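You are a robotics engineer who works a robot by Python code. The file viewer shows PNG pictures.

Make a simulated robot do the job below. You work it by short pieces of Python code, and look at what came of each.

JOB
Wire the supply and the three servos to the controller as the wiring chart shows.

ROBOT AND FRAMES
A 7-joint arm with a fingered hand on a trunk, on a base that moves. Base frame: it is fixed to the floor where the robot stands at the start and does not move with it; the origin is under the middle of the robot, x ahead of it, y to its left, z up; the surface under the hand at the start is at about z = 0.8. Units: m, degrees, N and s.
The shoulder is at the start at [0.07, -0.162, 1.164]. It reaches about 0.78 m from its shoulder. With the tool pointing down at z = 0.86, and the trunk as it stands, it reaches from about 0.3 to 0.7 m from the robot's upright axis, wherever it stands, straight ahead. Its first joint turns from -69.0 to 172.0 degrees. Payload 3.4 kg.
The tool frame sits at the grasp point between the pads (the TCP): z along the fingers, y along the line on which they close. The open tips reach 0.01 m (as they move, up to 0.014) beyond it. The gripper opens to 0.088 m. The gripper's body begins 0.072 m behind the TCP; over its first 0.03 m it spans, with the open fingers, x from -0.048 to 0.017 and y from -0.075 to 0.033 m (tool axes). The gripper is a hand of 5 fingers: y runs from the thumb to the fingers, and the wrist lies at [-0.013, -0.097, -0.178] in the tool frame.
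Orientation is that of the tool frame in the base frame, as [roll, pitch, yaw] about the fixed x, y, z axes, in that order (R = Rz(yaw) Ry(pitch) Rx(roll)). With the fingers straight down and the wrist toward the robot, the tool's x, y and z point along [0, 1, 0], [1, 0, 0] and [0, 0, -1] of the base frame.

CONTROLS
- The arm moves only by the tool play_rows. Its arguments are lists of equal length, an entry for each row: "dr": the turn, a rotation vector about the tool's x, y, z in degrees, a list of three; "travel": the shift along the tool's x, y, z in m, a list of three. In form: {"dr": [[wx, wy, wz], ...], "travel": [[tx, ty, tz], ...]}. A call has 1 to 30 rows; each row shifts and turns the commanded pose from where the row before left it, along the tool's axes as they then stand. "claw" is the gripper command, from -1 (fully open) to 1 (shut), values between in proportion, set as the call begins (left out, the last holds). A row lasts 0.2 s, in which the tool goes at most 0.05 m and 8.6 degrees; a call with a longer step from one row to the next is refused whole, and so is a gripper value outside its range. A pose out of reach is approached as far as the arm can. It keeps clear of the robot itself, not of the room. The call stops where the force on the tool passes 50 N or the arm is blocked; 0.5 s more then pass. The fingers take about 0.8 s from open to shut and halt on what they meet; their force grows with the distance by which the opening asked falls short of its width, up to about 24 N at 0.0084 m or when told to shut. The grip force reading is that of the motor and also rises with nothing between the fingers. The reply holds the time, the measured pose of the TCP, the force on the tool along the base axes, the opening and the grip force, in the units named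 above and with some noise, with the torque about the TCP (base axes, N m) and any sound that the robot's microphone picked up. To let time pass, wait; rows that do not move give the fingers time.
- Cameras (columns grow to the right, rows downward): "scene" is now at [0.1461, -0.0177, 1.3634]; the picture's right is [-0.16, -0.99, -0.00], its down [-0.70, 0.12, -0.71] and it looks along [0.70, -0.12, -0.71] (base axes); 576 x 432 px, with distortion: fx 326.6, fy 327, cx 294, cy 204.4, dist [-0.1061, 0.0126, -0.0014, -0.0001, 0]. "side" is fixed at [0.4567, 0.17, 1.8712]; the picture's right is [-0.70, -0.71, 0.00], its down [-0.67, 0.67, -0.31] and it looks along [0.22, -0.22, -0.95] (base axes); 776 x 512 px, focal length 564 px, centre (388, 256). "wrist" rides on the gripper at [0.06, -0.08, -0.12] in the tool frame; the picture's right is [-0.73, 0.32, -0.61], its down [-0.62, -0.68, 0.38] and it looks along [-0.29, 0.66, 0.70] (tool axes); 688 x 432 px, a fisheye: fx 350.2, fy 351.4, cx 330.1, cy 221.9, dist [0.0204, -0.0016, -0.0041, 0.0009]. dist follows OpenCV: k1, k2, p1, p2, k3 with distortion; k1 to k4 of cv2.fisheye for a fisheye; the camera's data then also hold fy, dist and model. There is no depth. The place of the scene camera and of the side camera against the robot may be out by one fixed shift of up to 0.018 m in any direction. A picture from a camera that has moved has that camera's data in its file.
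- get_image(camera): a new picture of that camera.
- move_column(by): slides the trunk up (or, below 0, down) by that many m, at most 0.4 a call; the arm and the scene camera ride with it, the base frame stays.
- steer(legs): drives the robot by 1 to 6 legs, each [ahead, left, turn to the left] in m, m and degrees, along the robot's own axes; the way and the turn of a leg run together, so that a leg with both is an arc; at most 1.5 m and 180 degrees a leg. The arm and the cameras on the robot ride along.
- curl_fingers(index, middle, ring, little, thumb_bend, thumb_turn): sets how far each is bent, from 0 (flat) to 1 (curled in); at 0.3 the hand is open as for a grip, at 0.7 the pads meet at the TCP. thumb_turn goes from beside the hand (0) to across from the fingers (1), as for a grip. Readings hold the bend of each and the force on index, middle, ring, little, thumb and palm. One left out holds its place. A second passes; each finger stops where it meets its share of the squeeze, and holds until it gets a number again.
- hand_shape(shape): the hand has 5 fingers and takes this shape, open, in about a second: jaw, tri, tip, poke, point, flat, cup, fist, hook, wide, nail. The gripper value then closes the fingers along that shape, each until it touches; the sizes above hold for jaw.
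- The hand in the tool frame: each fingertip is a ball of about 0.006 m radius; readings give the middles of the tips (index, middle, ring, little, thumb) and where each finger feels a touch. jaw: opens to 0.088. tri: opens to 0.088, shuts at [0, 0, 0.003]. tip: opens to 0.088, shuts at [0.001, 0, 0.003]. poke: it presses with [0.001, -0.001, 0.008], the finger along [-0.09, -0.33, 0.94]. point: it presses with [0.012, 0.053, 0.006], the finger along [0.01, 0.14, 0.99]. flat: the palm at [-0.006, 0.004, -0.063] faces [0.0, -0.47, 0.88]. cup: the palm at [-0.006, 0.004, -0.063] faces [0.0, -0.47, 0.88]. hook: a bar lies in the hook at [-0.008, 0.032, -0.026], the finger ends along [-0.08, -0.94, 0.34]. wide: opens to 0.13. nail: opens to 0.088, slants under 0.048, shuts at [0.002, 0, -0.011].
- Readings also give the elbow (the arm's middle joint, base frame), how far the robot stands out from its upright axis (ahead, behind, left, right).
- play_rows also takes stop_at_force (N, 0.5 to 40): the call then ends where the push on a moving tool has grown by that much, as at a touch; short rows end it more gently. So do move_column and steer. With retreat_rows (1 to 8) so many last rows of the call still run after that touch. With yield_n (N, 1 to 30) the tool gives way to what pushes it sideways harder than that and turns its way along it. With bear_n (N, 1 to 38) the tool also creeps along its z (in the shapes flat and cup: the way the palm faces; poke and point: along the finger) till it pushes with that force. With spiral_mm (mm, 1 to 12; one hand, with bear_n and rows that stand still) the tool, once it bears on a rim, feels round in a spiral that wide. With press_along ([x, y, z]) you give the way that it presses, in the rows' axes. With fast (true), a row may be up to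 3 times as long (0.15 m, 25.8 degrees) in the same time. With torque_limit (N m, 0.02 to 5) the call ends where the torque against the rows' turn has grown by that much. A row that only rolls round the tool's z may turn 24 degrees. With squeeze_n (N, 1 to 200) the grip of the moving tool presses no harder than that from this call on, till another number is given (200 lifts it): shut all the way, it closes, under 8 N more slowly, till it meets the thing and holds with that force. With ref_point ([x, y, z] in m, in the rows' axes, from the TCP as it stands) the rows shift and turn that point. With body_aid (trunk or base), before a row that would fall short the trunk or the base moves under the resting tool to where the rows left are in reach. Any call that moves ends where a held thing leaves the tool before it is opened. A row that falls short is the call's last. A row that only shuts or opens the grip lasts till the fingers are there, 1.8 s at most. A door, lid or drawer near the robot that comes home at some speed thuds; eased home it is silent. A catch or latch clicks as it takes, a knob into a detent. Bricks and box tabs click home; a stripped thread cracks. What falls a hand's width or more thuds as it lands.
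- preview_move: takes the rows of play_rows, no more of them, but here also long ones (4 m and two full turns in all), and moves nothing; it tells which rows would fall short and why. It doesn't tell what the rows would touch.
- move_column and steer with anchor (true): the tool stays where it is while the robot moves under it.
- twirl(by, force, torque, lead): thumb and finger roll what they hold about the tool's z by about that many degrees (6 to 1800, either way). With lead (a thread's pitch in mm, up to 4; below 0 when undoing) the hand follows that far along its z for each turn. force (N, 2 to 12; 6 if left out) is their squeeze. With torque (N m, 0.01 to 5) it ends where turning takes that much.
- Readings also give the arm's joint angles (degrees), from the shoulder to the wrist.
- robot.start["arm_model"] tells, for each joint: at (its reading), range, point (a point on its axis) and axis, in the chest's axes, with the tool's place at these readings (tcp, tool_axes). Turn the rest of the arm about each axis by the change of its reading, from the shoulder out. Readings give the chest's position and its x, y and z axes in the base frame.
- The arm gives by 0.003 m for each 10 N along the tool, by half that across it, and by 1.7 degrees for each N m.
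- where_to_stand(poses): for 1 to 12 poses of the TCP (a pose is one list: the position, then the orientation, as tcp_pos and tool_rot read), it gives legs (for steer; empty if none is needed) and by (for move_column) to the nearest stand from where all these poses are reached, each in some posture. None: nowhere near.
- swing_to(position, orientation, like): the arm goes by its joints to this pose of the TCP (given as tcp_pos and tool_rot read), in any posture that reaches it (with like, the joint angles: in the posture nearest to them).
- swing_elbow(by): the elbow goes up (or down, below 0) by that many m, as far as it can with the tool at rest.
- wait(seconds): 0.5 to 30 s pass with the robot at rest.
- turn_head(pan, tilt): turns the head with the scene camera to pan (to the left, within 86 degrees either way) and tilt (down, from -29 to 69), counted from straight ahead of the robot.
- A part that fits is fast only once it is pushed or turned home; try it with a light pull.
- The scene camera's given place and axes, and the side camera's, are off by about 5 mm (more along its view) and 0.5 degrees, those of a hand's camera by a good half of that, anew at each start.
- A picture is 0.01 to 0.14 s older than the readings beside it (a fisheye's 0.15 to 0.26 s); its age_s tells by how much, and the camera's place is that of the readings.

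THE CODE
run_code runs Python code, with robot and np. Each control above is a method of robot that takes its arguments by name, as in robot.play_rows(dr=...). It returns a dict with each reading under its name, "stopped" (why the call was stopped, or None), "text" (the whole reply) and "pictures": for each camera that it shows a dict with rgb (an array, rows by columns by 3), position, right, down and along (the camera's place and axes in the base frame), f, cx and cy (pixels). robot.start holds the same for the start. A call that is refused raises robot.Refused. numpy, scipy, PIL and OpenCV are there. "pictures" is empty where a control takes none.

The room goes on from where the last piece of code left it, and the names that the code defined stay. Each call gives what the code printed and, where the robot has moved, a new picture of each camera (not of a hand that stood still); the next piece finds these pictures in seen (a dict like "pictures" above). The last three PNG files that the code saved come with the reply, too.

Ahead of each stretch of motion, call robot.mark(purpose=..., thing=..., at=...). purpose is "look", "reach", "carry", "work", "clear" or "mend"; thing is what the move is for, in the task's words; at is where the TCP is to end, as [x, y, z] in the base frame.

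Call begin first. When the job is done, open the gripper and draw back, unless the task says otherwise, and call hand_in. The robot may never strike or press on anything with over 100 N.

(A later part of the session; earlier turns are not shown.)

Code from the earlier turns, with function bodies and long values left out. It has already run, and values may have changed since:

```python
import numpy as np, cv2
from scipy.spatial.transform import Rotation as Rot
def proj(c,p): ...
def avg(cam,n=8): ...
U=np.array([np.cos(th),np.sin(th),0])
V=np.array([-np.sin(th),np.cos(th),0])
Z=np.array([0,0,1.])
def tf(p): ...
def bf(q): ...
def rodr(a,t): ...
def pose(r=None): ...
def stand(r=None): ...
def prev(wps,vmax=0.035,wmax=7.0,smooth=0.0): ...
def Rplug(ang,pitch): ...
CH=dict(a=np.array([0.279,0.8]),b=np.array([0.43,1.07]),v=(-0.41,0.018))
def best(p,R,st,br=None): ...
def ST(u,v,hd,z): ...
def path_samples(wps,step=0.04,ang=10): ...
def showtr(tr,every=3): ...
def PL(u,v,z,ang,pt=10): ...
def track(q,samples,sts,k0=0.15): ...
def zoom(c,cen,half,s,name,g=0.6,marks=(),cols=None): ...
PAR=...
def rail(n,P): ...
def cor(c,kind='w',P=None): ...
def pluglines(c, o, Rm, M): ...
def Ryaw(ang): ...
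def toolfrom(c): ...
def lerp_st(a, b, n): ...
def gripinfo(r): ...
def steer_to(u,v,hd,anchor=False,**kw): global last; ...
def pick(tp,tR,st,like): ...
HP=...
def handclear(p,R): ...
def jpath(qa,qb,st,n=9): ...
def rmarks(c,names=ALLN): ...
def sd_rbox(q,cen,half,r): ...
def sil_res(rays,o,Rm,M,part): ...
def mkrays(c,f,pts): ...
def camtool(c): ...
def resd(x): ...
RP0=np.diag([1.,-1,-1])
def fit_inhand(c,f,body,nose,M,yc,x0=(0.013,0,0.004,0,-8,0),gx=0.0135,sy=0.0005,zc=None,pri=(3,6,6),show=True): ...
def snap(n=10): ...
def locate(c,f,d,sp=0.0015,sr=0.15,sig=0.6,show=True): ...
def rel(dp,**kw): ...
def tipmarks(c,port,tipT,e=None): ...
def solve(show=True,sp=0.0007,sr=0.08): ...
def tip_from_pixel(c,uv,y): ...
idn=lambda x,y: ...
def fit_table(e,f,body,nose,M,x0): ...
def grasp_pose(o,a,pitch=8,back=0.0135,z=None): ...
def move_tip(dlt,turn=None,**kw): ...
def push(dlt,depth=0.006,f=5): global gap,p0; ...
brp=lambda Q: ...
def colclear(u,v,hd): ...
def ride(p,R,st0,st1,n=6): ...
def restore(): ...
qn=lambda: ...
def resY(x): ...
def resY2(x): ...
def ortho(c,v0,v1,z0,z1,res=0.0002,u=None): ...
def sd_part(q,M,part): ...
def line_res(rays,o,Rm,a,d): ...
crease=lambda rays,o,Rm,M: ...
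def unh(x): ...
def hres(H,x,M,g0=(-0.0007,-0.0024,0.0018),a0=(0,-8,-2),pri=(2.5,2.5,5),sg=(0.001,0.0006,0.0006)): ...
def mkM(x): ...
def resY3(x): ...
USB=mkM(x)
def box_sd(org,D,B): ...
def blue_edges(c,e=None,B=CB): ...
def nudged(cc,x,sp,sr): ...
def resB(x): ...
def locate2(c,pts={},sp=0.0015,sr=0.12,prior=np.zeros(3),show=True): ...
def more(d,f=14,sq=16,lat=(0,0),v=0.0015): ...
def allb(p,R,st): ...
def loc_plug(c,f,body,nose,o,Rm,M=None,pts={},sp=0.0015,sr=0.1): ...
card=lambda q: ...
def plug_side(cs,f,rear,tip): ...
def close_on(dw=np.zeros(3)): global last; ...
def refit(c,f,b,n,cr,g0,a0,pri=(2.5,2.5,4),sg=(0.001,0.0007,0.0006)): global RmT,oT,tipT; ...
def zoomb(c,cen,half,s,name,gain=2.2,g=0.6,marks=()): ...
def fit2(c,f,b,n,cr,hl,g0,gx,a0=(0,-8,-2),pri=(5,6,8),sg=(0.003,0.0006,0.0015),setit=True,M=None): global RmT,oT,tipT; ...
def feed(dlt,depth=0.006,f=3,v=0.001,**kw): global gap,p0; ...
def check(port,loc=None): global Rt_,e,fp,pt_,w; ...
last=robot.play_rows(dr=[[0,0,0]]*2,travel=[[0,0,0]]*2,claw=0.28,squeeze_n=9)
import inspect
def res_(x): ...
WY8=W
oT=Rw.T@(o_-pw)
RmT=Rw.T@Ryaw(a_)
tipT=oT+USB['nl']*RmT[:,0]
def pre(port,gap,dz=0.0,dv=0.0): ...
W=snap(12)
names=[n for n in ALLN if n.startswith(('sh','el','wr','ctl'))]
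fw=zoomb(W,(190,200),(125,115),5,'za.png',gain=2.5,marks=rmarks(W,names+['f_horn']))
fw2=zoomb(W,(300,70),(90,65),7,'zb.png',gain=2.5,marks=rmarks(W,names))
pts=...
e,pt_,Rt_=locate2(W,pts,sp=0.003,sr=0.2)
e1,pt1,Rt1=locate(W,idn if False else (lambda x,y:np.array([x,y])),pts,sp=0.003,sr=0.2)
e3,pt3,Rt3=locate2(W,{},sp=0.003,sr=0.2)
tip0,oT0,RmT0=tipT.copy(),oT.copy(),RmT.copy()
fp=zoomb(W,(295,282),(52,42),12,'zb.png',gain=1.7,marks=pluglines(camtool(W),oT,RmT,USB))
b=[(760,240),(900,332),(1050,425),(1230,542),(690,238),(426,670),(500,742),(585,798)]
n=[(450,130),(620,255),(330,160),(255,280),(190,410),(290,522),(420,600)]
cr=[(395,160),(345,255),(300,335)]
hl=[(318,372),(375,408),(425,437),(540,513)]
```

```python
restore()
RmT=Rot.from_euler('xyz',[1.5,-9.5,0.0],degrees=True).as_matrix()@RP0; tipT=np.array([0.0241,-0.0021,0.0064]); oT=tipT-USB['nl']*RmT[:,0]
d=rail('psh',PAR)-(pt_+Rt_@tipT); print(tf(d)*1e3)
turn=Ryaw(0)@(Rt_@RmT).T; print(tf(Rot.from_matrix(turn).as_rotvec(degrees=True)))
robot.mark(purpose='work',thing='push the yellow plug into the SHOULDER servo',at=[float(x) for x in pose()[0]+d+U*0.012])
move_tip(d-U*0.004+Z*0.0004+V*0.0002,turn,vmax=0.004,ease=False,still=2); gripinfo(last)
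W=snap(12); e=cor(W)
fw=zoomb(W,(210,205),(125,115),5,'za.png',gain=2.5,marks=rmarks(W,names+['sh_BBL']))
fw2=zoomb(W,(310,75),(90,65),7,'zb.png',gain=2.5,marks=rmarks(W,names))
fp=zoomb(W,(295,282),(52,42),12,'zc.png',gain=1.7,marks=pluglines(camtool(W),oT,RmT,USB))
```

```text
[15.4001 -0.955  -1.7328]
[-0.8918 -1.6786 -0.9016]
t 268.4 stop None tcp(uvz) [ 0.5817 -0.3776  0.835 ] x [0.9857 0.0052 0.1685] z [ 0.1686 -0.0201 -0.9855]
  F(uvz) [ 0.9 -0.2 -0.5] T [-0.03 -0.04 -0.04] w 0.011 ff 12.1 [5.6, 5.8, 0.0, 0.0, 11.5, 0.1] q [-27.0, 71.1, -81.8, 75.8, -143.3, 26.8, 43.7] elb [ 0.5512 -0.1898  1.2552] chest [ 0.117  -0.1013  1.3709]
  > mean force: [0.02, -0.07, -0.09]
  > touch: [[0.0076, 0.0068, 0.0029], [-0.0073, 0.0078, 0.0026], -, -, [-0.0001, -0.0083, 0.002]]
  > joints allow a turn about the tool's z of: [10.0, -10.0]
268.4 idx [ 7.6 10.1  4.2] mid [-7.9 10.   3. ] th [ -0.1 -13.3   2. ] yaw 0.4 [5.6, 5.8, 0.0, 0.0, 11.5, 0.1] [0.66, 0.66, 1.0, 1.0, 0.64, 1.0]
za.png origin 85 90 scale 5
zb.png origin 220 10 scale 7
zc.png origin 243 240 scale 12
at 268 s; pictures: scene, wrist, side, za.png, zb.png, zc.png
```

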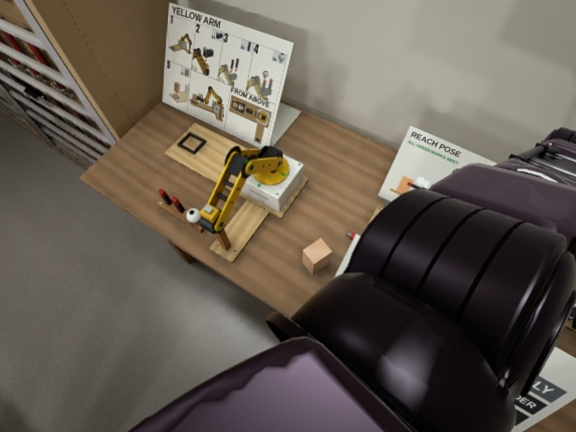

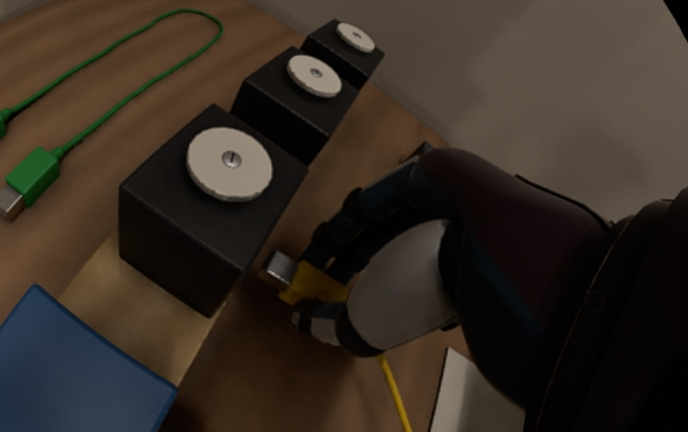

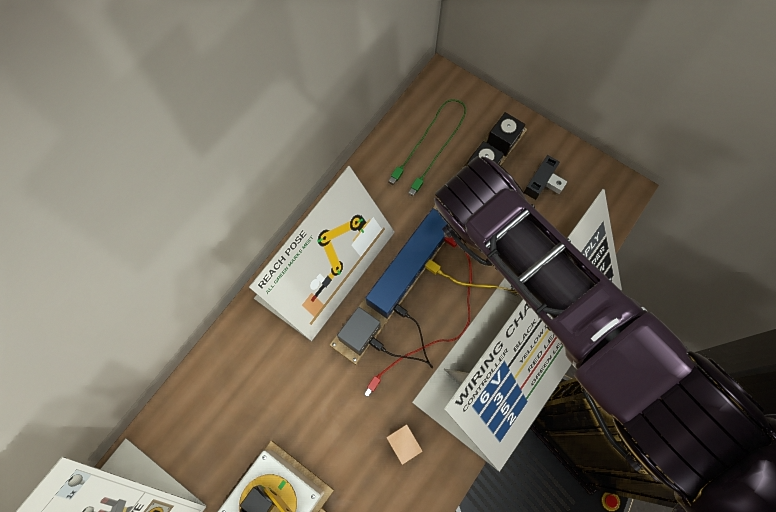

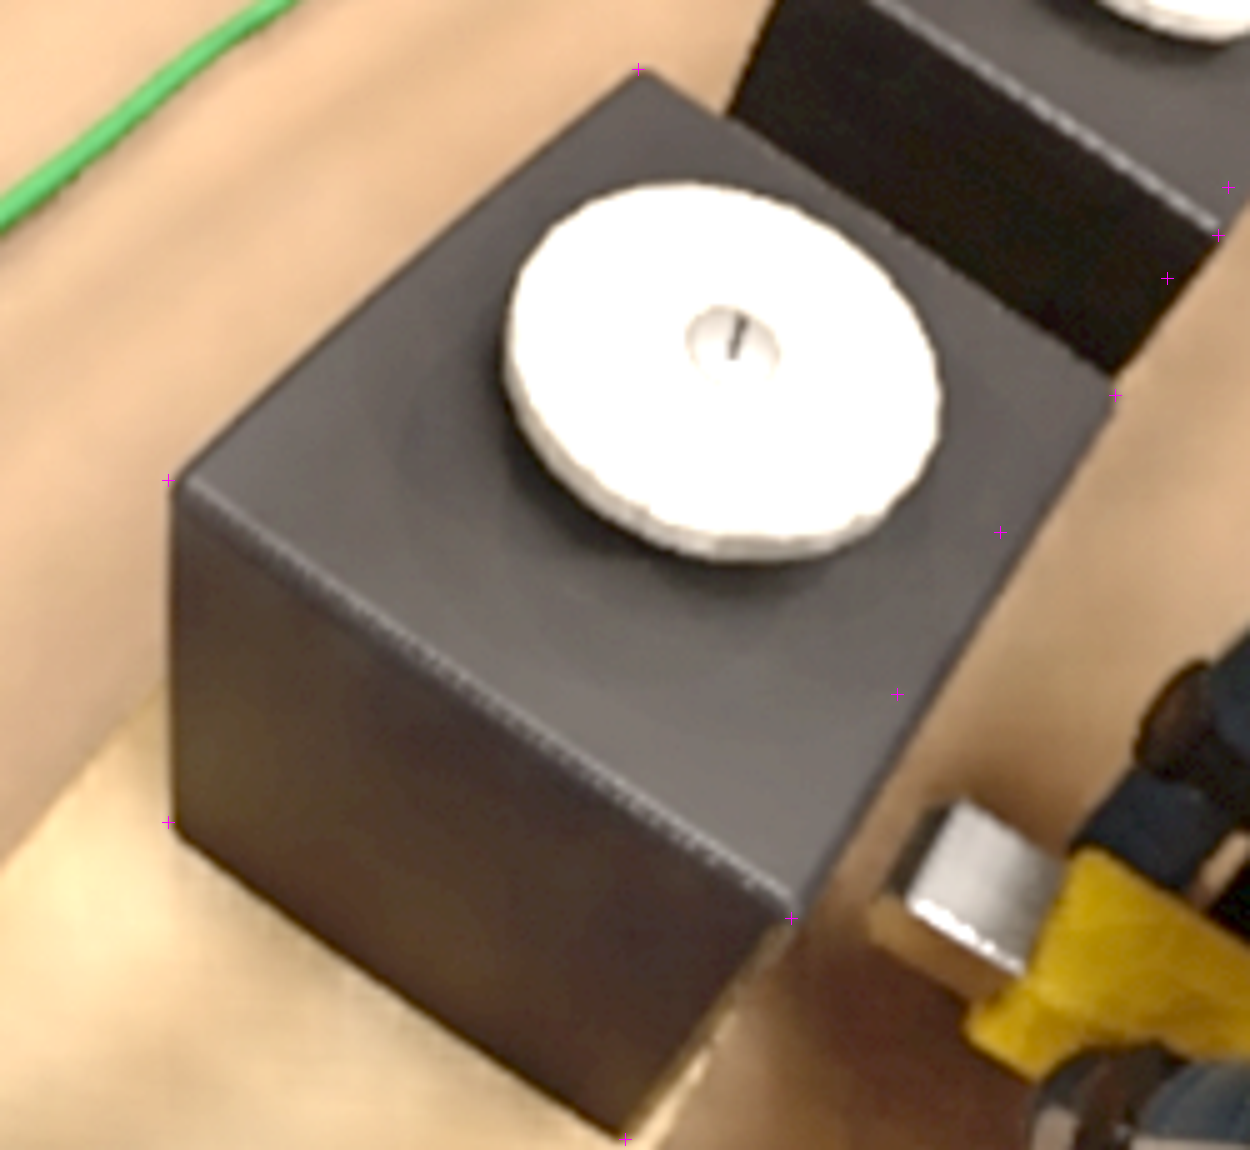

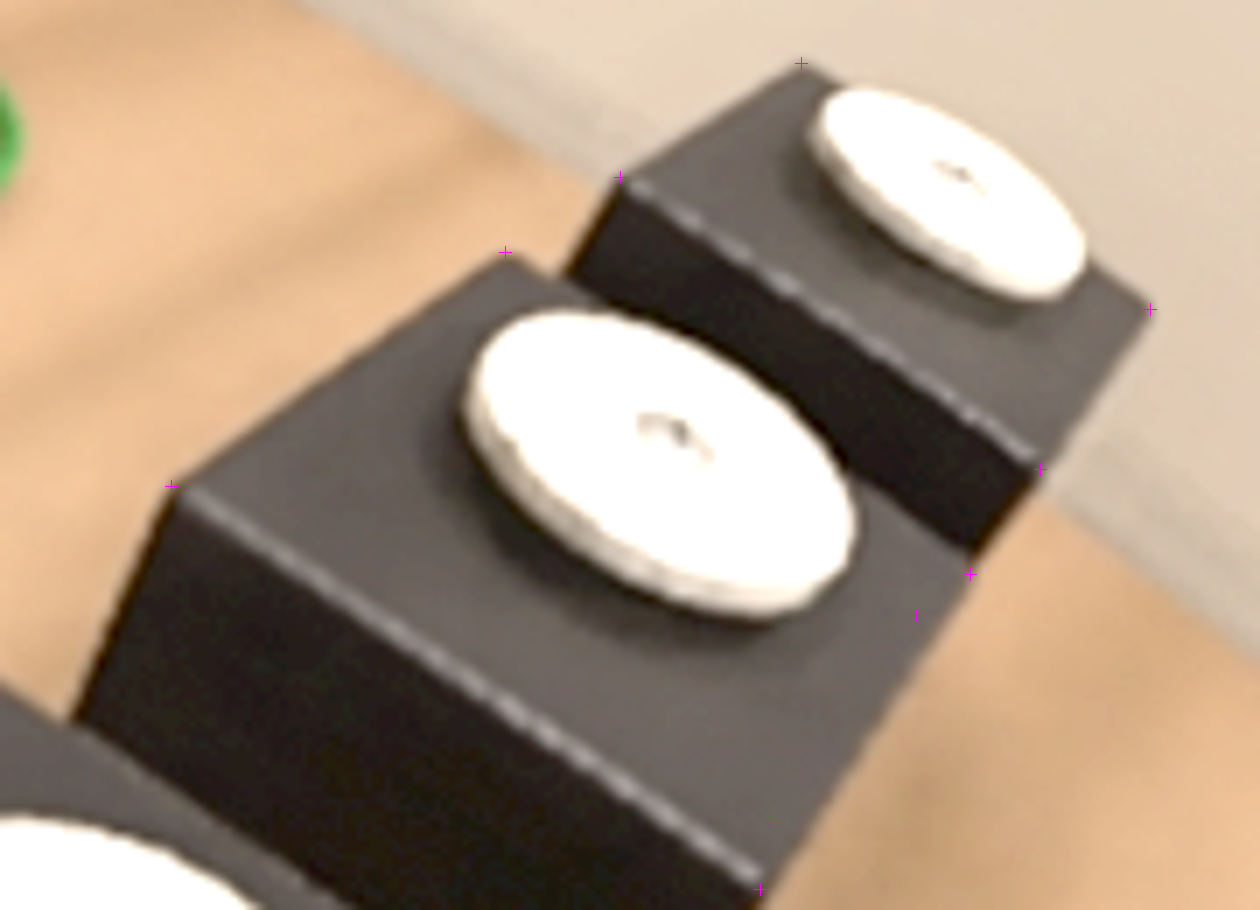

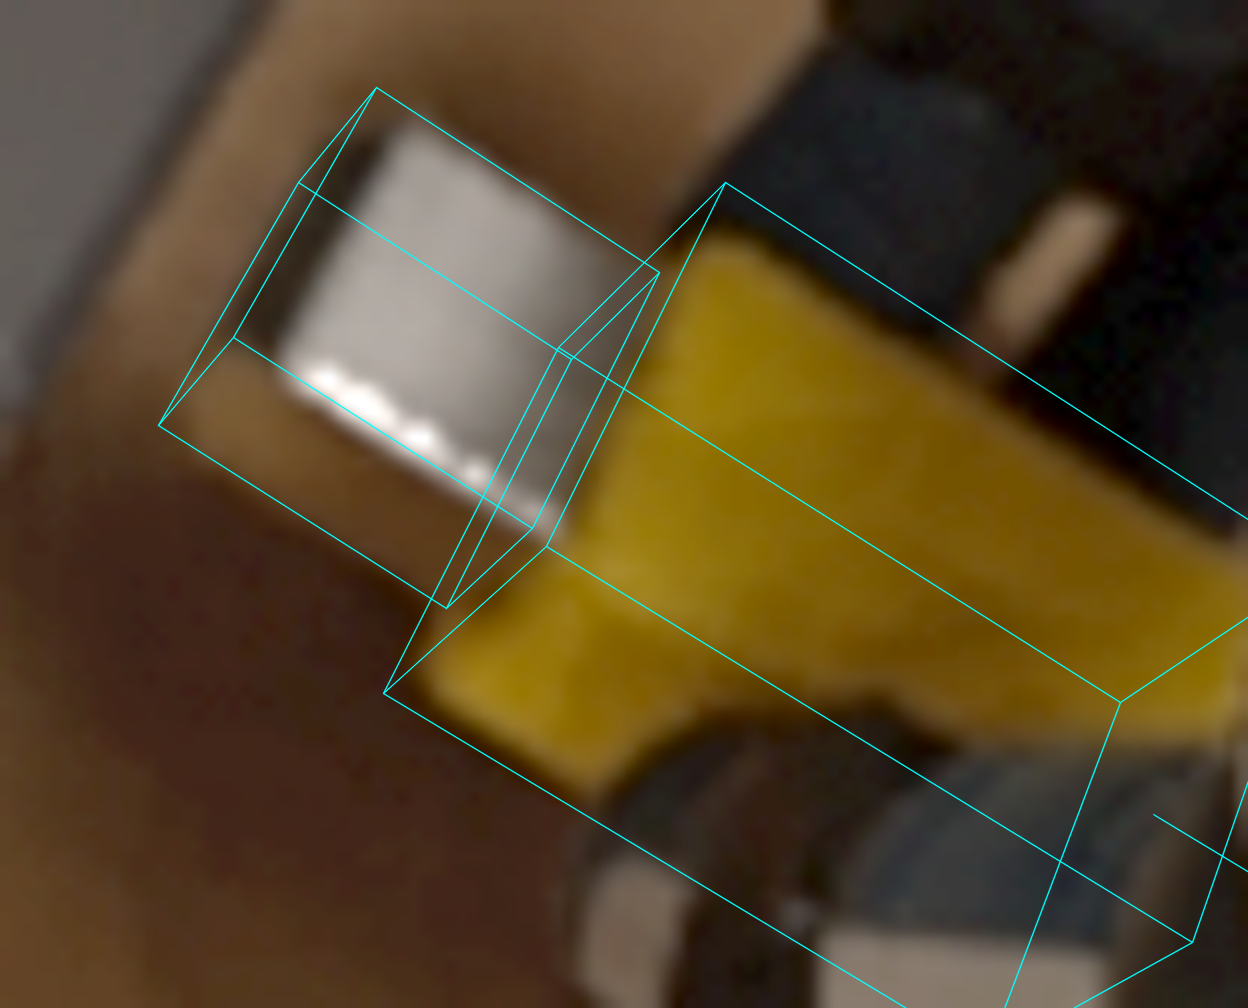

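```python
restore()
pts={n:np.array(fw(*xy)) for n,xy in dict(sh_TBR=(643,64),sh_TBL=(174,478),sh_TFL=(797,921),sh_TFR=(1123,393),sh_BFL=(626,1143),sh_BBL=(172,830)).items()}
pts.update({n:np.array(fw2(*xy)) for n,xy in dict(el_TBL=(174,485),el_TBR=(510,249),el_TFL=(768,892),el_TFR=(977,570),wr_TBL=(623,177),wr_TBR=(805,61),wr_TFR=(1156,310),wr_TFL=(1046,468)).items()})
e,pt_,Rt_=locate2(W,pts,sp=0.002,sr=0.2)
print({n:(proj(e,rail(n,PAR))-uv).round(1).tolist() for n,uv in pts.items()})
e1,pt1,Rt1=locate(W,(lambda x,y:np.array([x,y])),pts,sp=0.002,sr=0.2)
for p_,R_ in ((pt_,Rt_),(pt1,Rt1),toolfrom(cor(W)),pose()): print('tip to port',tf(rail('psh',PAR)-(p_+R_@tipT))*1e3,tf(R_@RmT[:,0]).round(3),tf(R_@RmT[:,1]).round(3))
```

```text
12 edge pts; shift uvz mm [0.37 0.55 0.15] turn [ 0.04  0.02 -0.02] rms 0.75
{'sh_TBR': [0.4, 0.8], 'sh_TBL': [0.8, -0.1], 'sh_TFL': [0.5, -1.5], 'sh_TFR': [-0.6, 0.1], 'sh_BFL': [1.0, -1.6], 'sh_BBL': [0.7, -2.1], 'el_TBL': [0.7, 0.1], 'el_TBR': [0.0, 0.4], 'el_TFL': [-0.2, -0.6], 'el_TFR': [-0.4, 0.4], 'wr_TBL': [0.2, -0.0], 'wr_TBR': [-0.0, 0.3], 'wr_TFR': [-0.4, -0.3], 'wr_TFL': [-0.3, 0.1]}
camera shift uvz mm [ 0.4  -0.17 -0.78] turn [-0.05 -0.04 -0.02] res px [-0.1  0.6 -0.7  0.4  0.3 -0.1 -0.3  0.3  0.6 -0.1 -0.4 -1.   0.5 -0.2
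 -0.   0.2  0.1 -0.5 -0.1  0.4  0.2 -0.2  0.   0.2 -0.2 -0.3  0.   0.1]
tip to port [ 6.6411 -0.7253 -0.1026] [ 1.     0.002 -0.   ] [-0.002  1.     0.006]
tip to port [6.5001 0.2205 0.6998] [1.    0.002 0.001] [-0.002  1.     0.004]
tip to port [8.9739 2.0721 2.8359] [ 1.     0.004 -0.005] [-0.004  1.     0.001]
tip to port [ 8.0507 -0.4191  0.5127] [1.    0.002 0.004] [-0.002  1.     0.006]
at 268 s; pictures: none, as the robot has not moved
```

```python
restore()
feed(bf([0.0066,-0.0003,0.0005]),0.007,3)
W=snap(8); fp=zoomb(W,(295,282),(52,42),12,'zc.png',gain=2.2,marks=pluglines(camtool(W),oT,RmT,USB))
```

```text
t 271.5 stop stopped in row 13: the force on the tool changed by as much as was asked; the commanded pose now lies on the row's line, as far along as the tool got tcp(uvz) [ 0.5911 -0.3774  0.8365] x [0.986  0.0052 0.1668] z [ 0.1668 -0.0218 -0.9857]
  F(uvz) [-1.4  0.2 -0.3] T [-0.01 -0.02  0.01] w 0.0112 ff 12.2 [5.7, 5.6, 0.0, 0.0, 11.5, 0.1] q [-26.2, 71.2, -82.6, 73.8, -140.1, 25.3, 40.4] elb [ 0.5505 -0.1865  1.2559] chest [ 0.1167 -0.1016  1.3716]
  > touch: [[0.0075, 0.0061, 0.004], [-0.0079, 0.0066, 0.0027], -, -, [-0.0002, -0.0096, 0.0028]]
  > joints allow a turn about the tool's z of: [10.0, -20.0]
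  > stopped in row 13: the force on the tool changed by as much as was asked; the commanded pose now lies on the row's line, as far along as the tool got
271.5 idx [ 7.6 10.1  4.2] mid [-7.9 10.   3. ] th [  0.  -13.1   1.4] yaw 0.4 [5.7, 5.6, 0.0, 0.0, 11.5, 0.1] [0.67, 0.66, 1.0, 1.0, 0.64, 1.0]
past the face mm 2.9
zc.png origin 243 240 scale 12
at 271 s; pictures: scene, wrist, side, zc.png
```

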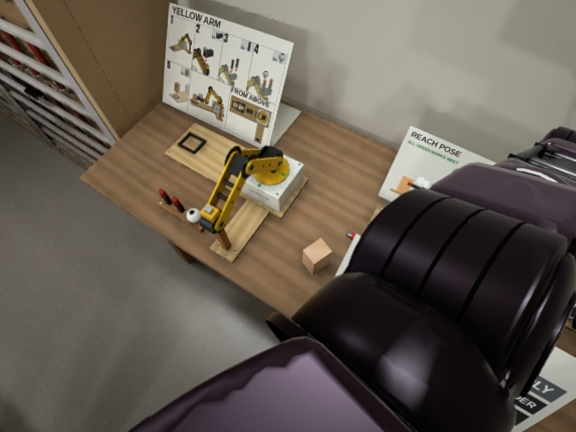

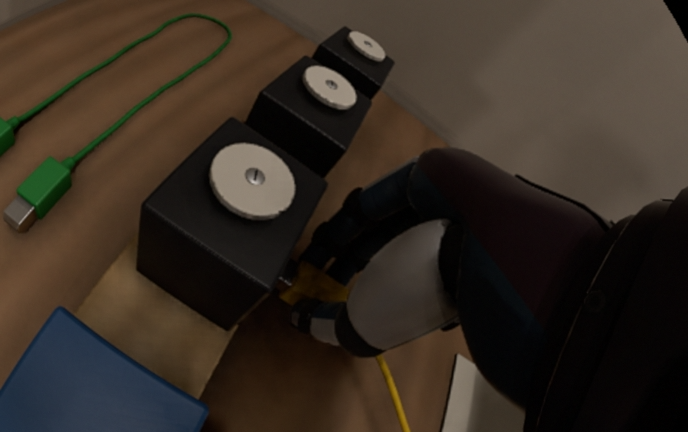

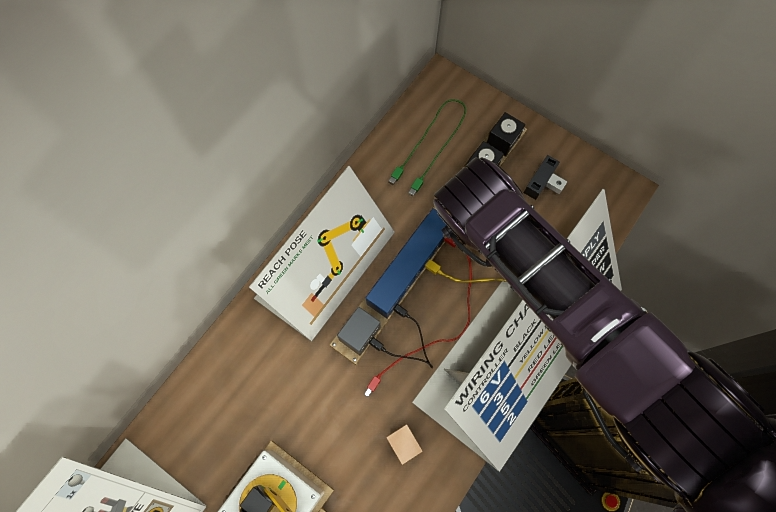

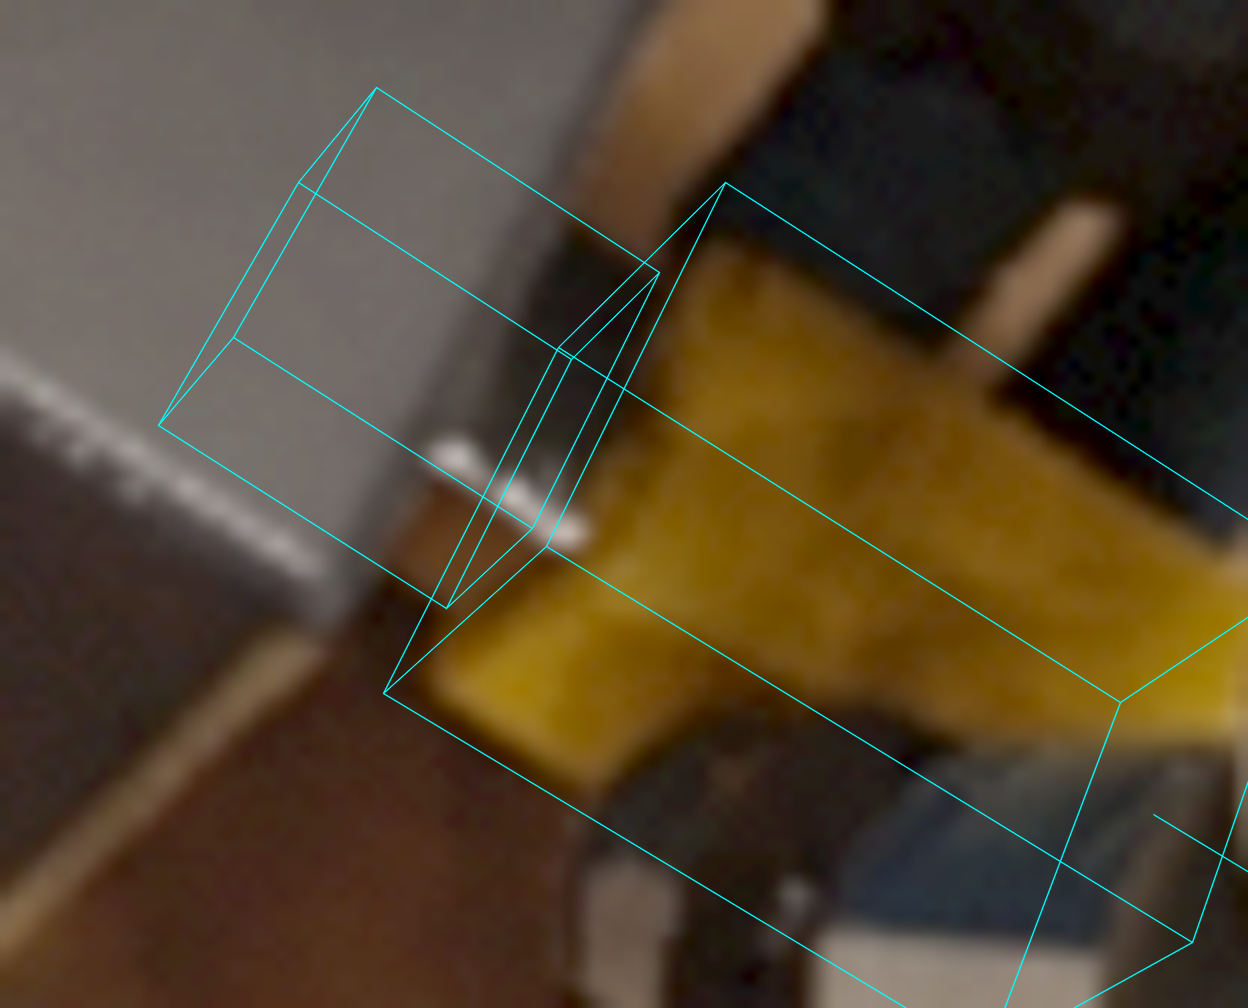

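```python
restore()
W=snap(12)
fw=zoomb(W,(230,220),(110,115),5,'za.png',gain=2.5,marks=rmarks(W,names+['sh_BBL']))
fw2=zoomb(W,(320,85),(90,65),7,'zb.png',gain=2.5,marks=rmarks(W,names))
```

```text
za.png origin 120 105 scale 5
zb.png origin 230 20 scale 7
at 271 s; pictures: za.png, zb.png
```

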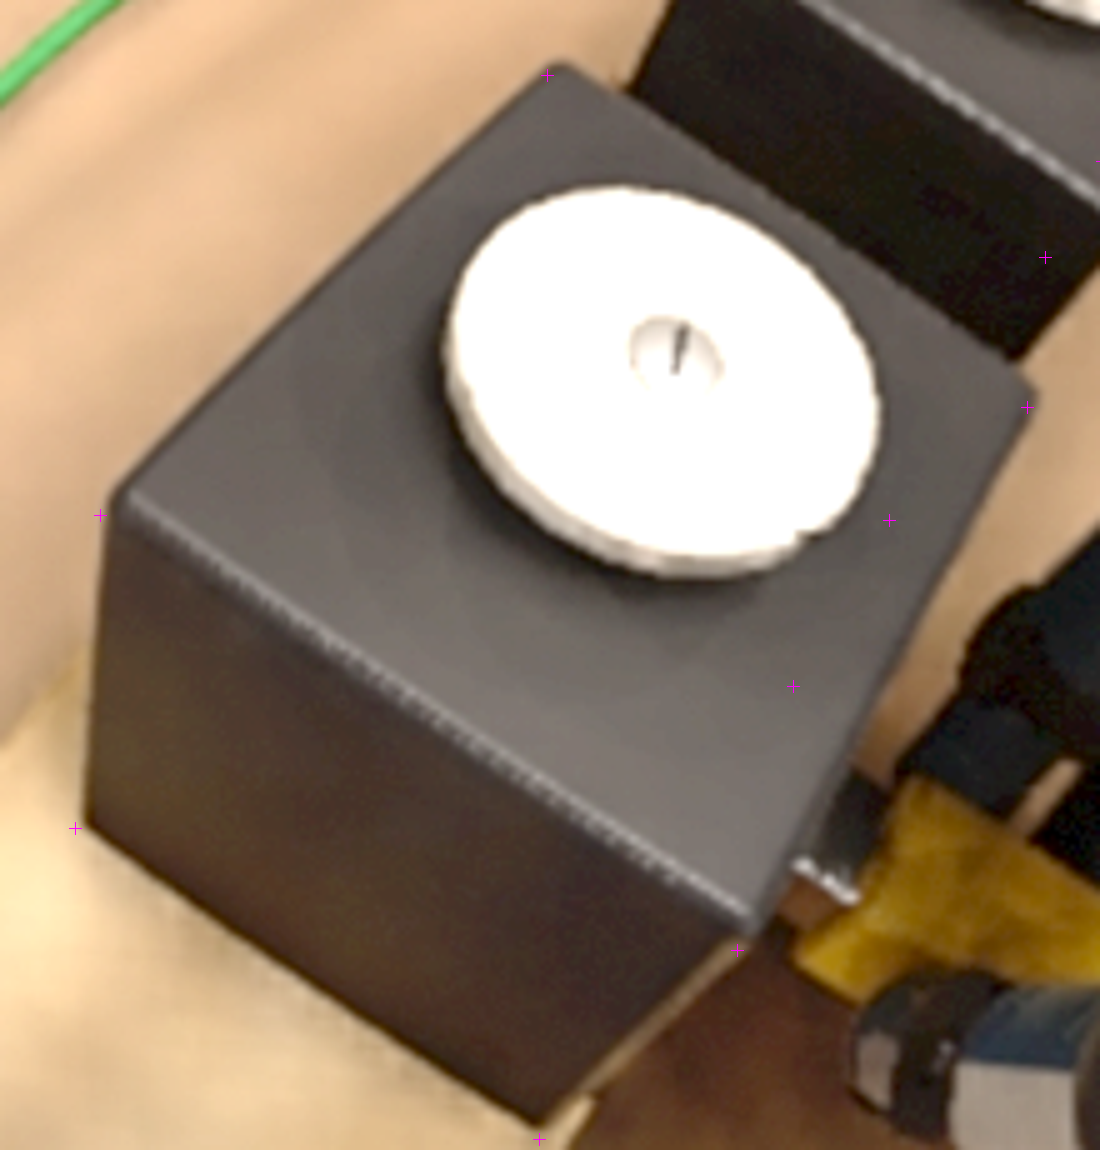

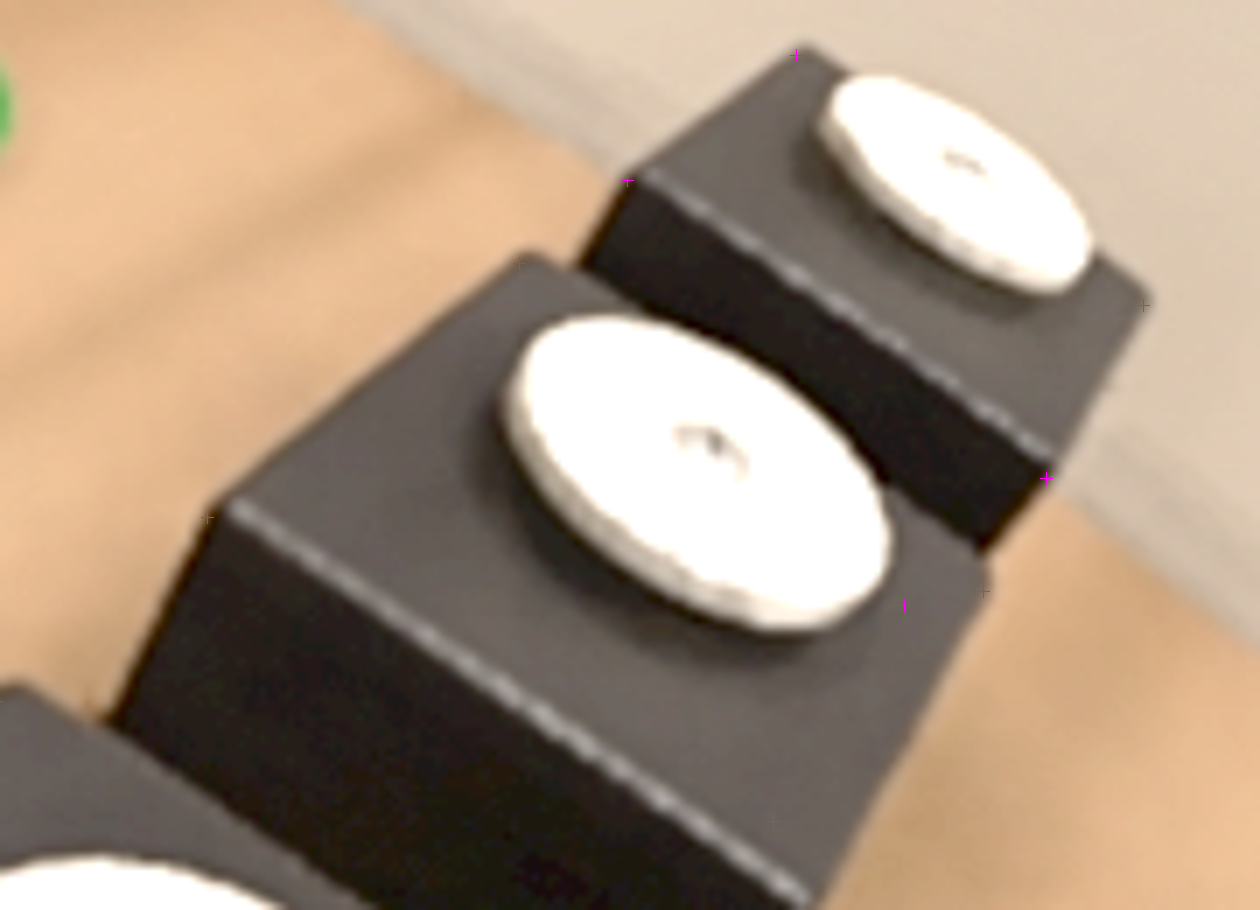

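```python
restore()
pts={n:np.array(fw(*xy)) for n,xy in dict(sh_TBR=(558,56),sh_TBL=(112,496),sh_TFL=(753,930),sh_TFR=(1042,389),sh_BFL=(541,1129),sh_BBL=(83,825)).items()}
pts.update({n:np.array(fw2(*xy)) for n,xy in dict(el_TBL=(218,502),el_TBR=(527,245),el_TFR=(996,574),wr_TBL=(634,170),wr_TBR=(803,40),wr_TFR=(1156,292),wr_TFL=(1057,460)).items()})
e,pt_,Rt_=locate2(W,pts,sp=0.002,sr=0.2)
print({n:(proj(e,rail(n,PAR))-uv).round(1).tolist() for n,uv in pts.items()})
e1,pt1,Rt1=locate(W,(lambda x,y:np.array([x,y])),pts,sp=0.002,sr=0.2)
for p_,R_ in ((pt_,Rt_),(pt1,Rt1)): print('tip to port',tf(rail('psh',PAR)-(p_+R_@tipT))*1e3)
```

```text
3 edge pts; shift uvz mm [ 0.16  0.73 -1.37] turn [ 0.06 -0.07 -0.11] rms 0.66
{'sh_TBR': [-0.0, 0.7], 'sh_TBL': [-0.3, 0.2], 'sh_TFL': [0.1, 0.7], 'sh_TFR': [-0.4, 0.4], 'sh_BFL': [1.7, -0.1], 'sh_BBL': [-0.0, -1.6], 'el_TBL': [0.3, -0.7], 'el_TBR': [0.4, 0.2], 'el_TFR': [-0.2, -0.0], 'wr_TBL': [0.3, -0.7], 'wr_TBR': [-0.0, 0.3], 'wr_TFR': [-0.8, -0.1], 'wr_TFL': [-0.2, 0.4]}
camera shift uvz mm [-0.02  0.73 -1.55] turn [ 0.03 -0.13 -0.08] res px [-0.1  0.6 -0.5 -0.1 -0.   0.6 -0.4  0.3  1.7 -0.  -0.1 -1.6  0.3 -0.8
  0.4  0.2 -0.1 -0.1  0.3 -0.6  0.   0.4 -0.7 -0.  -0.1  0.4]
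tip to port [-3.0945  0.1279  0.0821]
tip to port [-3.0724  0.2175  0.2193]
at 271 s; pictures: none, as the robot has not moved
```

```python
restore()
more(0.014,15,18)
W=snap(8); fp=zoomb(W,(295,282),(52,42),12,'zc.png',gain=2.5,marks=pluglines(camtool(W),oT,RmT,USB))
```

```text
t 274.2 stop None tcp(uvz) [ 0.6004 -0.3785  0.8371] x [ 0.9871 -0.      0.1599] z [ 0.1598 -0.0209 -0.9869]
  F(uvz) [-12.2  -1.8  -1.1] T [ 0.03  0.01 -0.07] w 0.0091 ff 18.2 [11.2, 10.3, 0.0, 0.1, 18.0, 0.0] q [-24.9, 71.4, -84.0, 71.5, -135.1, 23.2, 35.4] elb [ 0.5518 -0.185   1.2539] chest [ 0.1138 -0.101   1.3708]
  > mean force: [-9.97, -2.65, -0.12]
  > touch: [[0.0088, 0.006, 0.0027], [-0.005, 0.0061, 0.0034], -, -, [-0.0011, -0.0101, 0.0021]]
  > joints allow a turn about the tool's z of: [0.0, -20.0]
  > heard: snap
274.2 idx [8.  9.1 2.7] mid [-6.3  9.7  3.3] th [ -1.5 -12.9   2.4] yaw -2.4 [11.2, 10.3, 0.0, 0.1, 18.0, 0.0] [0.68, 0.67, 1.0, 1.0, 0.64, 1.0]
tcp past the first touch mm 12.1
zc.png origin 243 240 scale 12
at 274 s; pictures: scene, wrist, side, zc.png
```

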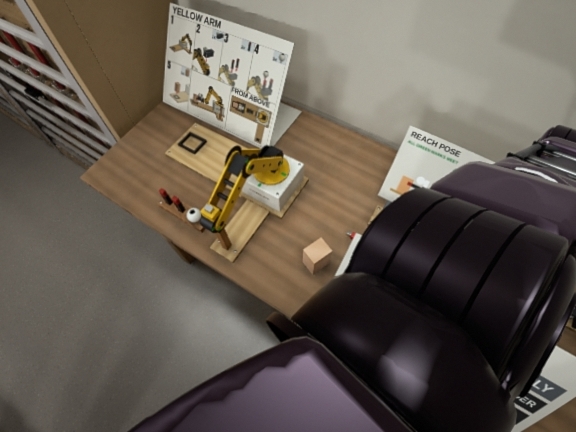

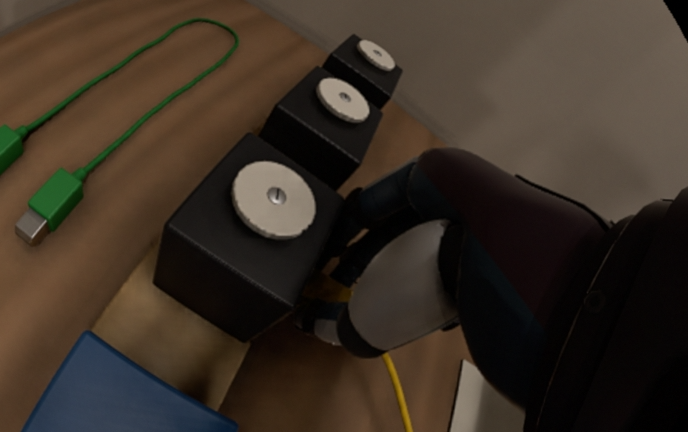

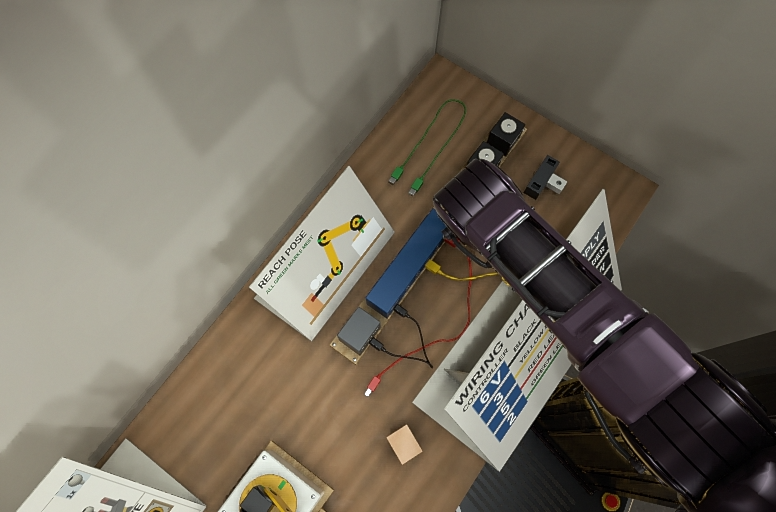

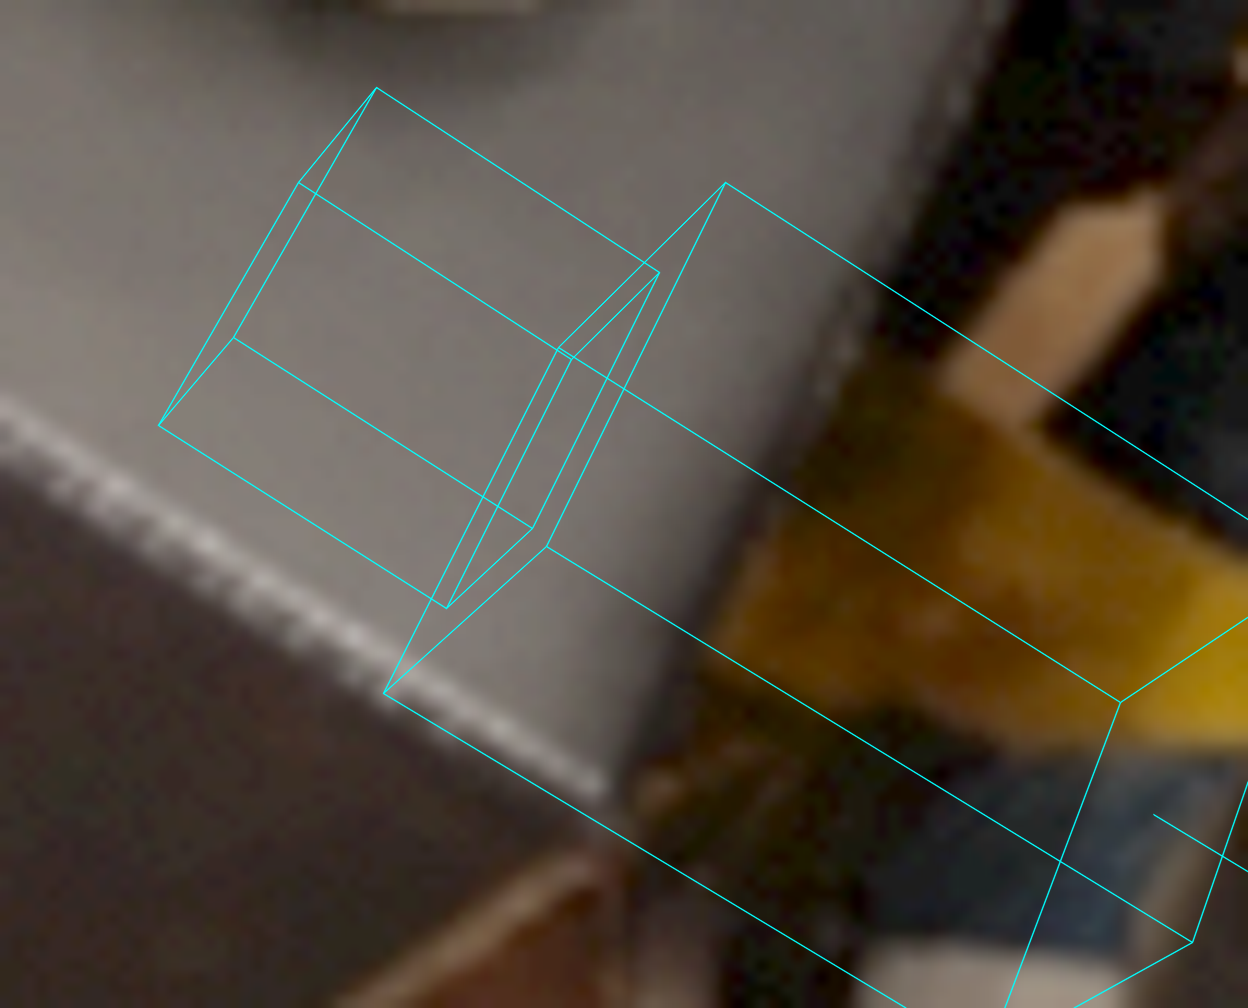

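```python
restore()
print(CH if not hasattr(CH,'shape') else CH.shape, HP.shape)
def PR(u,v,z,ang,pt=8,roll=0):
    R=Rplug(ang,pt); return bf([u,v,z]),rodr(Ryaw(ang)[:,0],np.radians(roll))@R
p_,R_=PR(0.545,0.02,0.812,90,0,8); print('wrist',tf(p_+R_@np.array([-0.013,-0.097,-0.178])))
import time; t0=time.time()
brp_=lambda Q:(Q[:,2]<0)&(Q[:,5]>0)
for (uu,vv) in ((0.542,0.022),):
  for ang in (30,45,60,75,90):
    for pt,ro in ((8,0),(3,6)):
        out=[]
        for v0 in (-0.1,-0.03,0.05,0.12):
            bb=max(((best(*PR(uu,vv,0.812,ang,pt,ro),ST(0.1155,v0,86,zc))[0],zc) for zc in (1.30,1.37,1.43)))
            out.append(f'{bb[0]:.2f}@{bb[1]}')
        print(uu,vv,ang,pt,ro,out,handclear(*PR(uu,vv,0.812,ang,pt,ro)))
print(time.time()-t0)
```

```text
{'a': array([0.279, 0.8  ]), 'b': array([0.43, 1.07]), 'v': (-0.41, 0.018)} (22, 3)
wrist [0.4737 0.007  1.0018]
0.542 0.022 30 8 0 ['0.63@1.43', '0.72@1.37', '0.87@1.37', '0.94@1.43'] (0.003, 0.03)
0.542 0.022 30 3 6 ['0.71@1.37', '0.83@1.3', '0.93@1.37', '1.01@1.37'] (0.002, 0.028)
0.542 0.022 45 8 0 ['0.39@1.3', '0.44@1.37', '0.45@1.37', '0.45@1.43'] (0.003, 0.025)
0.542 0.022 45 3 6 ['0.51@1.3', '0.54@1.3', '0.62@1.3', '0.67@1.37'] (0.002, 0.021)
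0.542 0.022 60 8 0 ['0.05@1.3', '0.06@1.3', '0.06@1.37', '0.06@1.43'] (0.003, 0.022)
0.542 0.022 60 3 6 ['0.32@1.3', '0.30@1.37', '0.36@1.3', '0.37@1.37'] (0.002, 0.017)
0.542 0.022 75 8 0 ['-0.03@1.3', '-0.03@1.3', '-0.03@1.3', '-0.03@1.3'] (0.003, 0.025)
0.542 0.022 75 3 6 ['0.25@1.3', '0.23@1.3', '0.24@1.3', '0.25@1.3'] (0.002, 0.019)
0.542 0.022 90 8 0 ['0.08@1.3', '0.08@1.3', '0.08@1.3', '0.08@1.3'] (0.003, 0.025)
0.542 0.022 90 3 6 ['0.30@1.3', '0.28@1.3', '0.22@1.37', '0.29@1.3'] (0.002, 0.018)
0.5240273475646973
at 274 s; pictures: none, as the robot has not moved
```

```python
restore()
cs=avg('side',12); e2=cor(cs,'s')
cen=proj(e2,bf([0.562,0.02,0.81]))
marks=[np.array([proj(e2,bf([u_,v_,0.803])) for v_ in (-0.1,0.08)]) for u_ in (0.50,0.55,0.60)]+[np.array([proj(e2,bf([u_,v_,0.803])) for u_ in (0.48,0.62)]) for v_ in (-0.1,-0.05,0,0.05)]
fs=zoom(cs,cen+[18,-15],(55,50),10,'zs.png',g=0.8,marks=marks)
fs2=zoom(cs,proj(e2,bf([0.52,-0.24,0.81])),(70,65),8,'zs2.png',g=0.8)
p,R=pose()
wps=[(p,R),(p-U*0.008,R),PL(0.588,-0.372,0.88,0,8),PL(0.585,-0.31,0.925,2,8),PL(0.58,-0.06,0.925,22,8),PL(0.566,0.02,0.885,35,8),PL(0.563,0.035,0.845,35,8),PL(0.563,0.035,0.812,35,8),PL(0.536,0.038,0.826,35,8)]
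sm=path_samples(wps); tr=track(qn(),sm,stand()); showtr(tr,2)
print([handclear(*w_) for w_ in wps])
r=prev(wps[1:],0.04,7,0.02)
```

```text
zs.png origin 338 318 scale 10
zs2.png origin 402 220 scale 8
    0 [ -24.   71.  -84.   71. -134.   23.   34.] 0.127 30 [ 0.55 -0.19  1.25]
    2 [ -28.   76.  -82.   79. -142.   24.   42.] 0.122 22 [ 0.56 -0.19  1.28]
    4 [ -29.   86.  -80.   95. -147.   29.   48.] 0.118 17 [ 0.58 -0.16  1.33]
    6 [ -25.   92.  -75.  107. -142.   40.   42.] 0.113 22 [ 0.59 -0.15  1.36]
    8 [ -19.   92.  -68.  112. -137.   53.   32.] 0.103 27 [ 0.59 -0.14  1.35]
    10 [ -13.   89.  -61.  115. -134.   67.   23.] 0.093 14 [ 0.59 -0.14  1.34]
    12 [  -5.   82.  -55.  113. -133.   81.   14.] 0.084 -99 [ 0.58 -0.13  1.3 ]
    14 [  25.   74.  -83.  108. -136.   81.   11.] 0.071 -99 [ 0.58 -0.09  1.27]
    16 [  35.   66.  -96.   99. -136.   80.   10.] 0.078 1 [ 0.57 -0.05  1.24]
    18 [  33.   57.  -98.   85. -135.   74.    9.] 0.078 7 [ 0.55 -0.03  1.21]
    19 [  35.   57.  -99.   92. -136.   79.   13.] 0.066 2 [ 0.55 -0.03  1.21]
[(0.028, 0.0), (0.028, 0.0), (0.071, 0.011), (0.105, 0.049), (0.082, 0.049), (0.076, 0.033), (0.036, 0.007), (0.003, 0.007), (0.017, 0.034)]
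16 every row is in reach
fingertips at the last pose, as now bent (base frame): [[0.539, 0.129, 0.823], [0.529, 0.118, 0.821], [0.502, 0.111, 0.876], [0.495, 0.105, 0.88], [0.517, 0.138, 0.822]]
at 274 s; pictures: scene, wrist, side, zs.png, zs2.png
```

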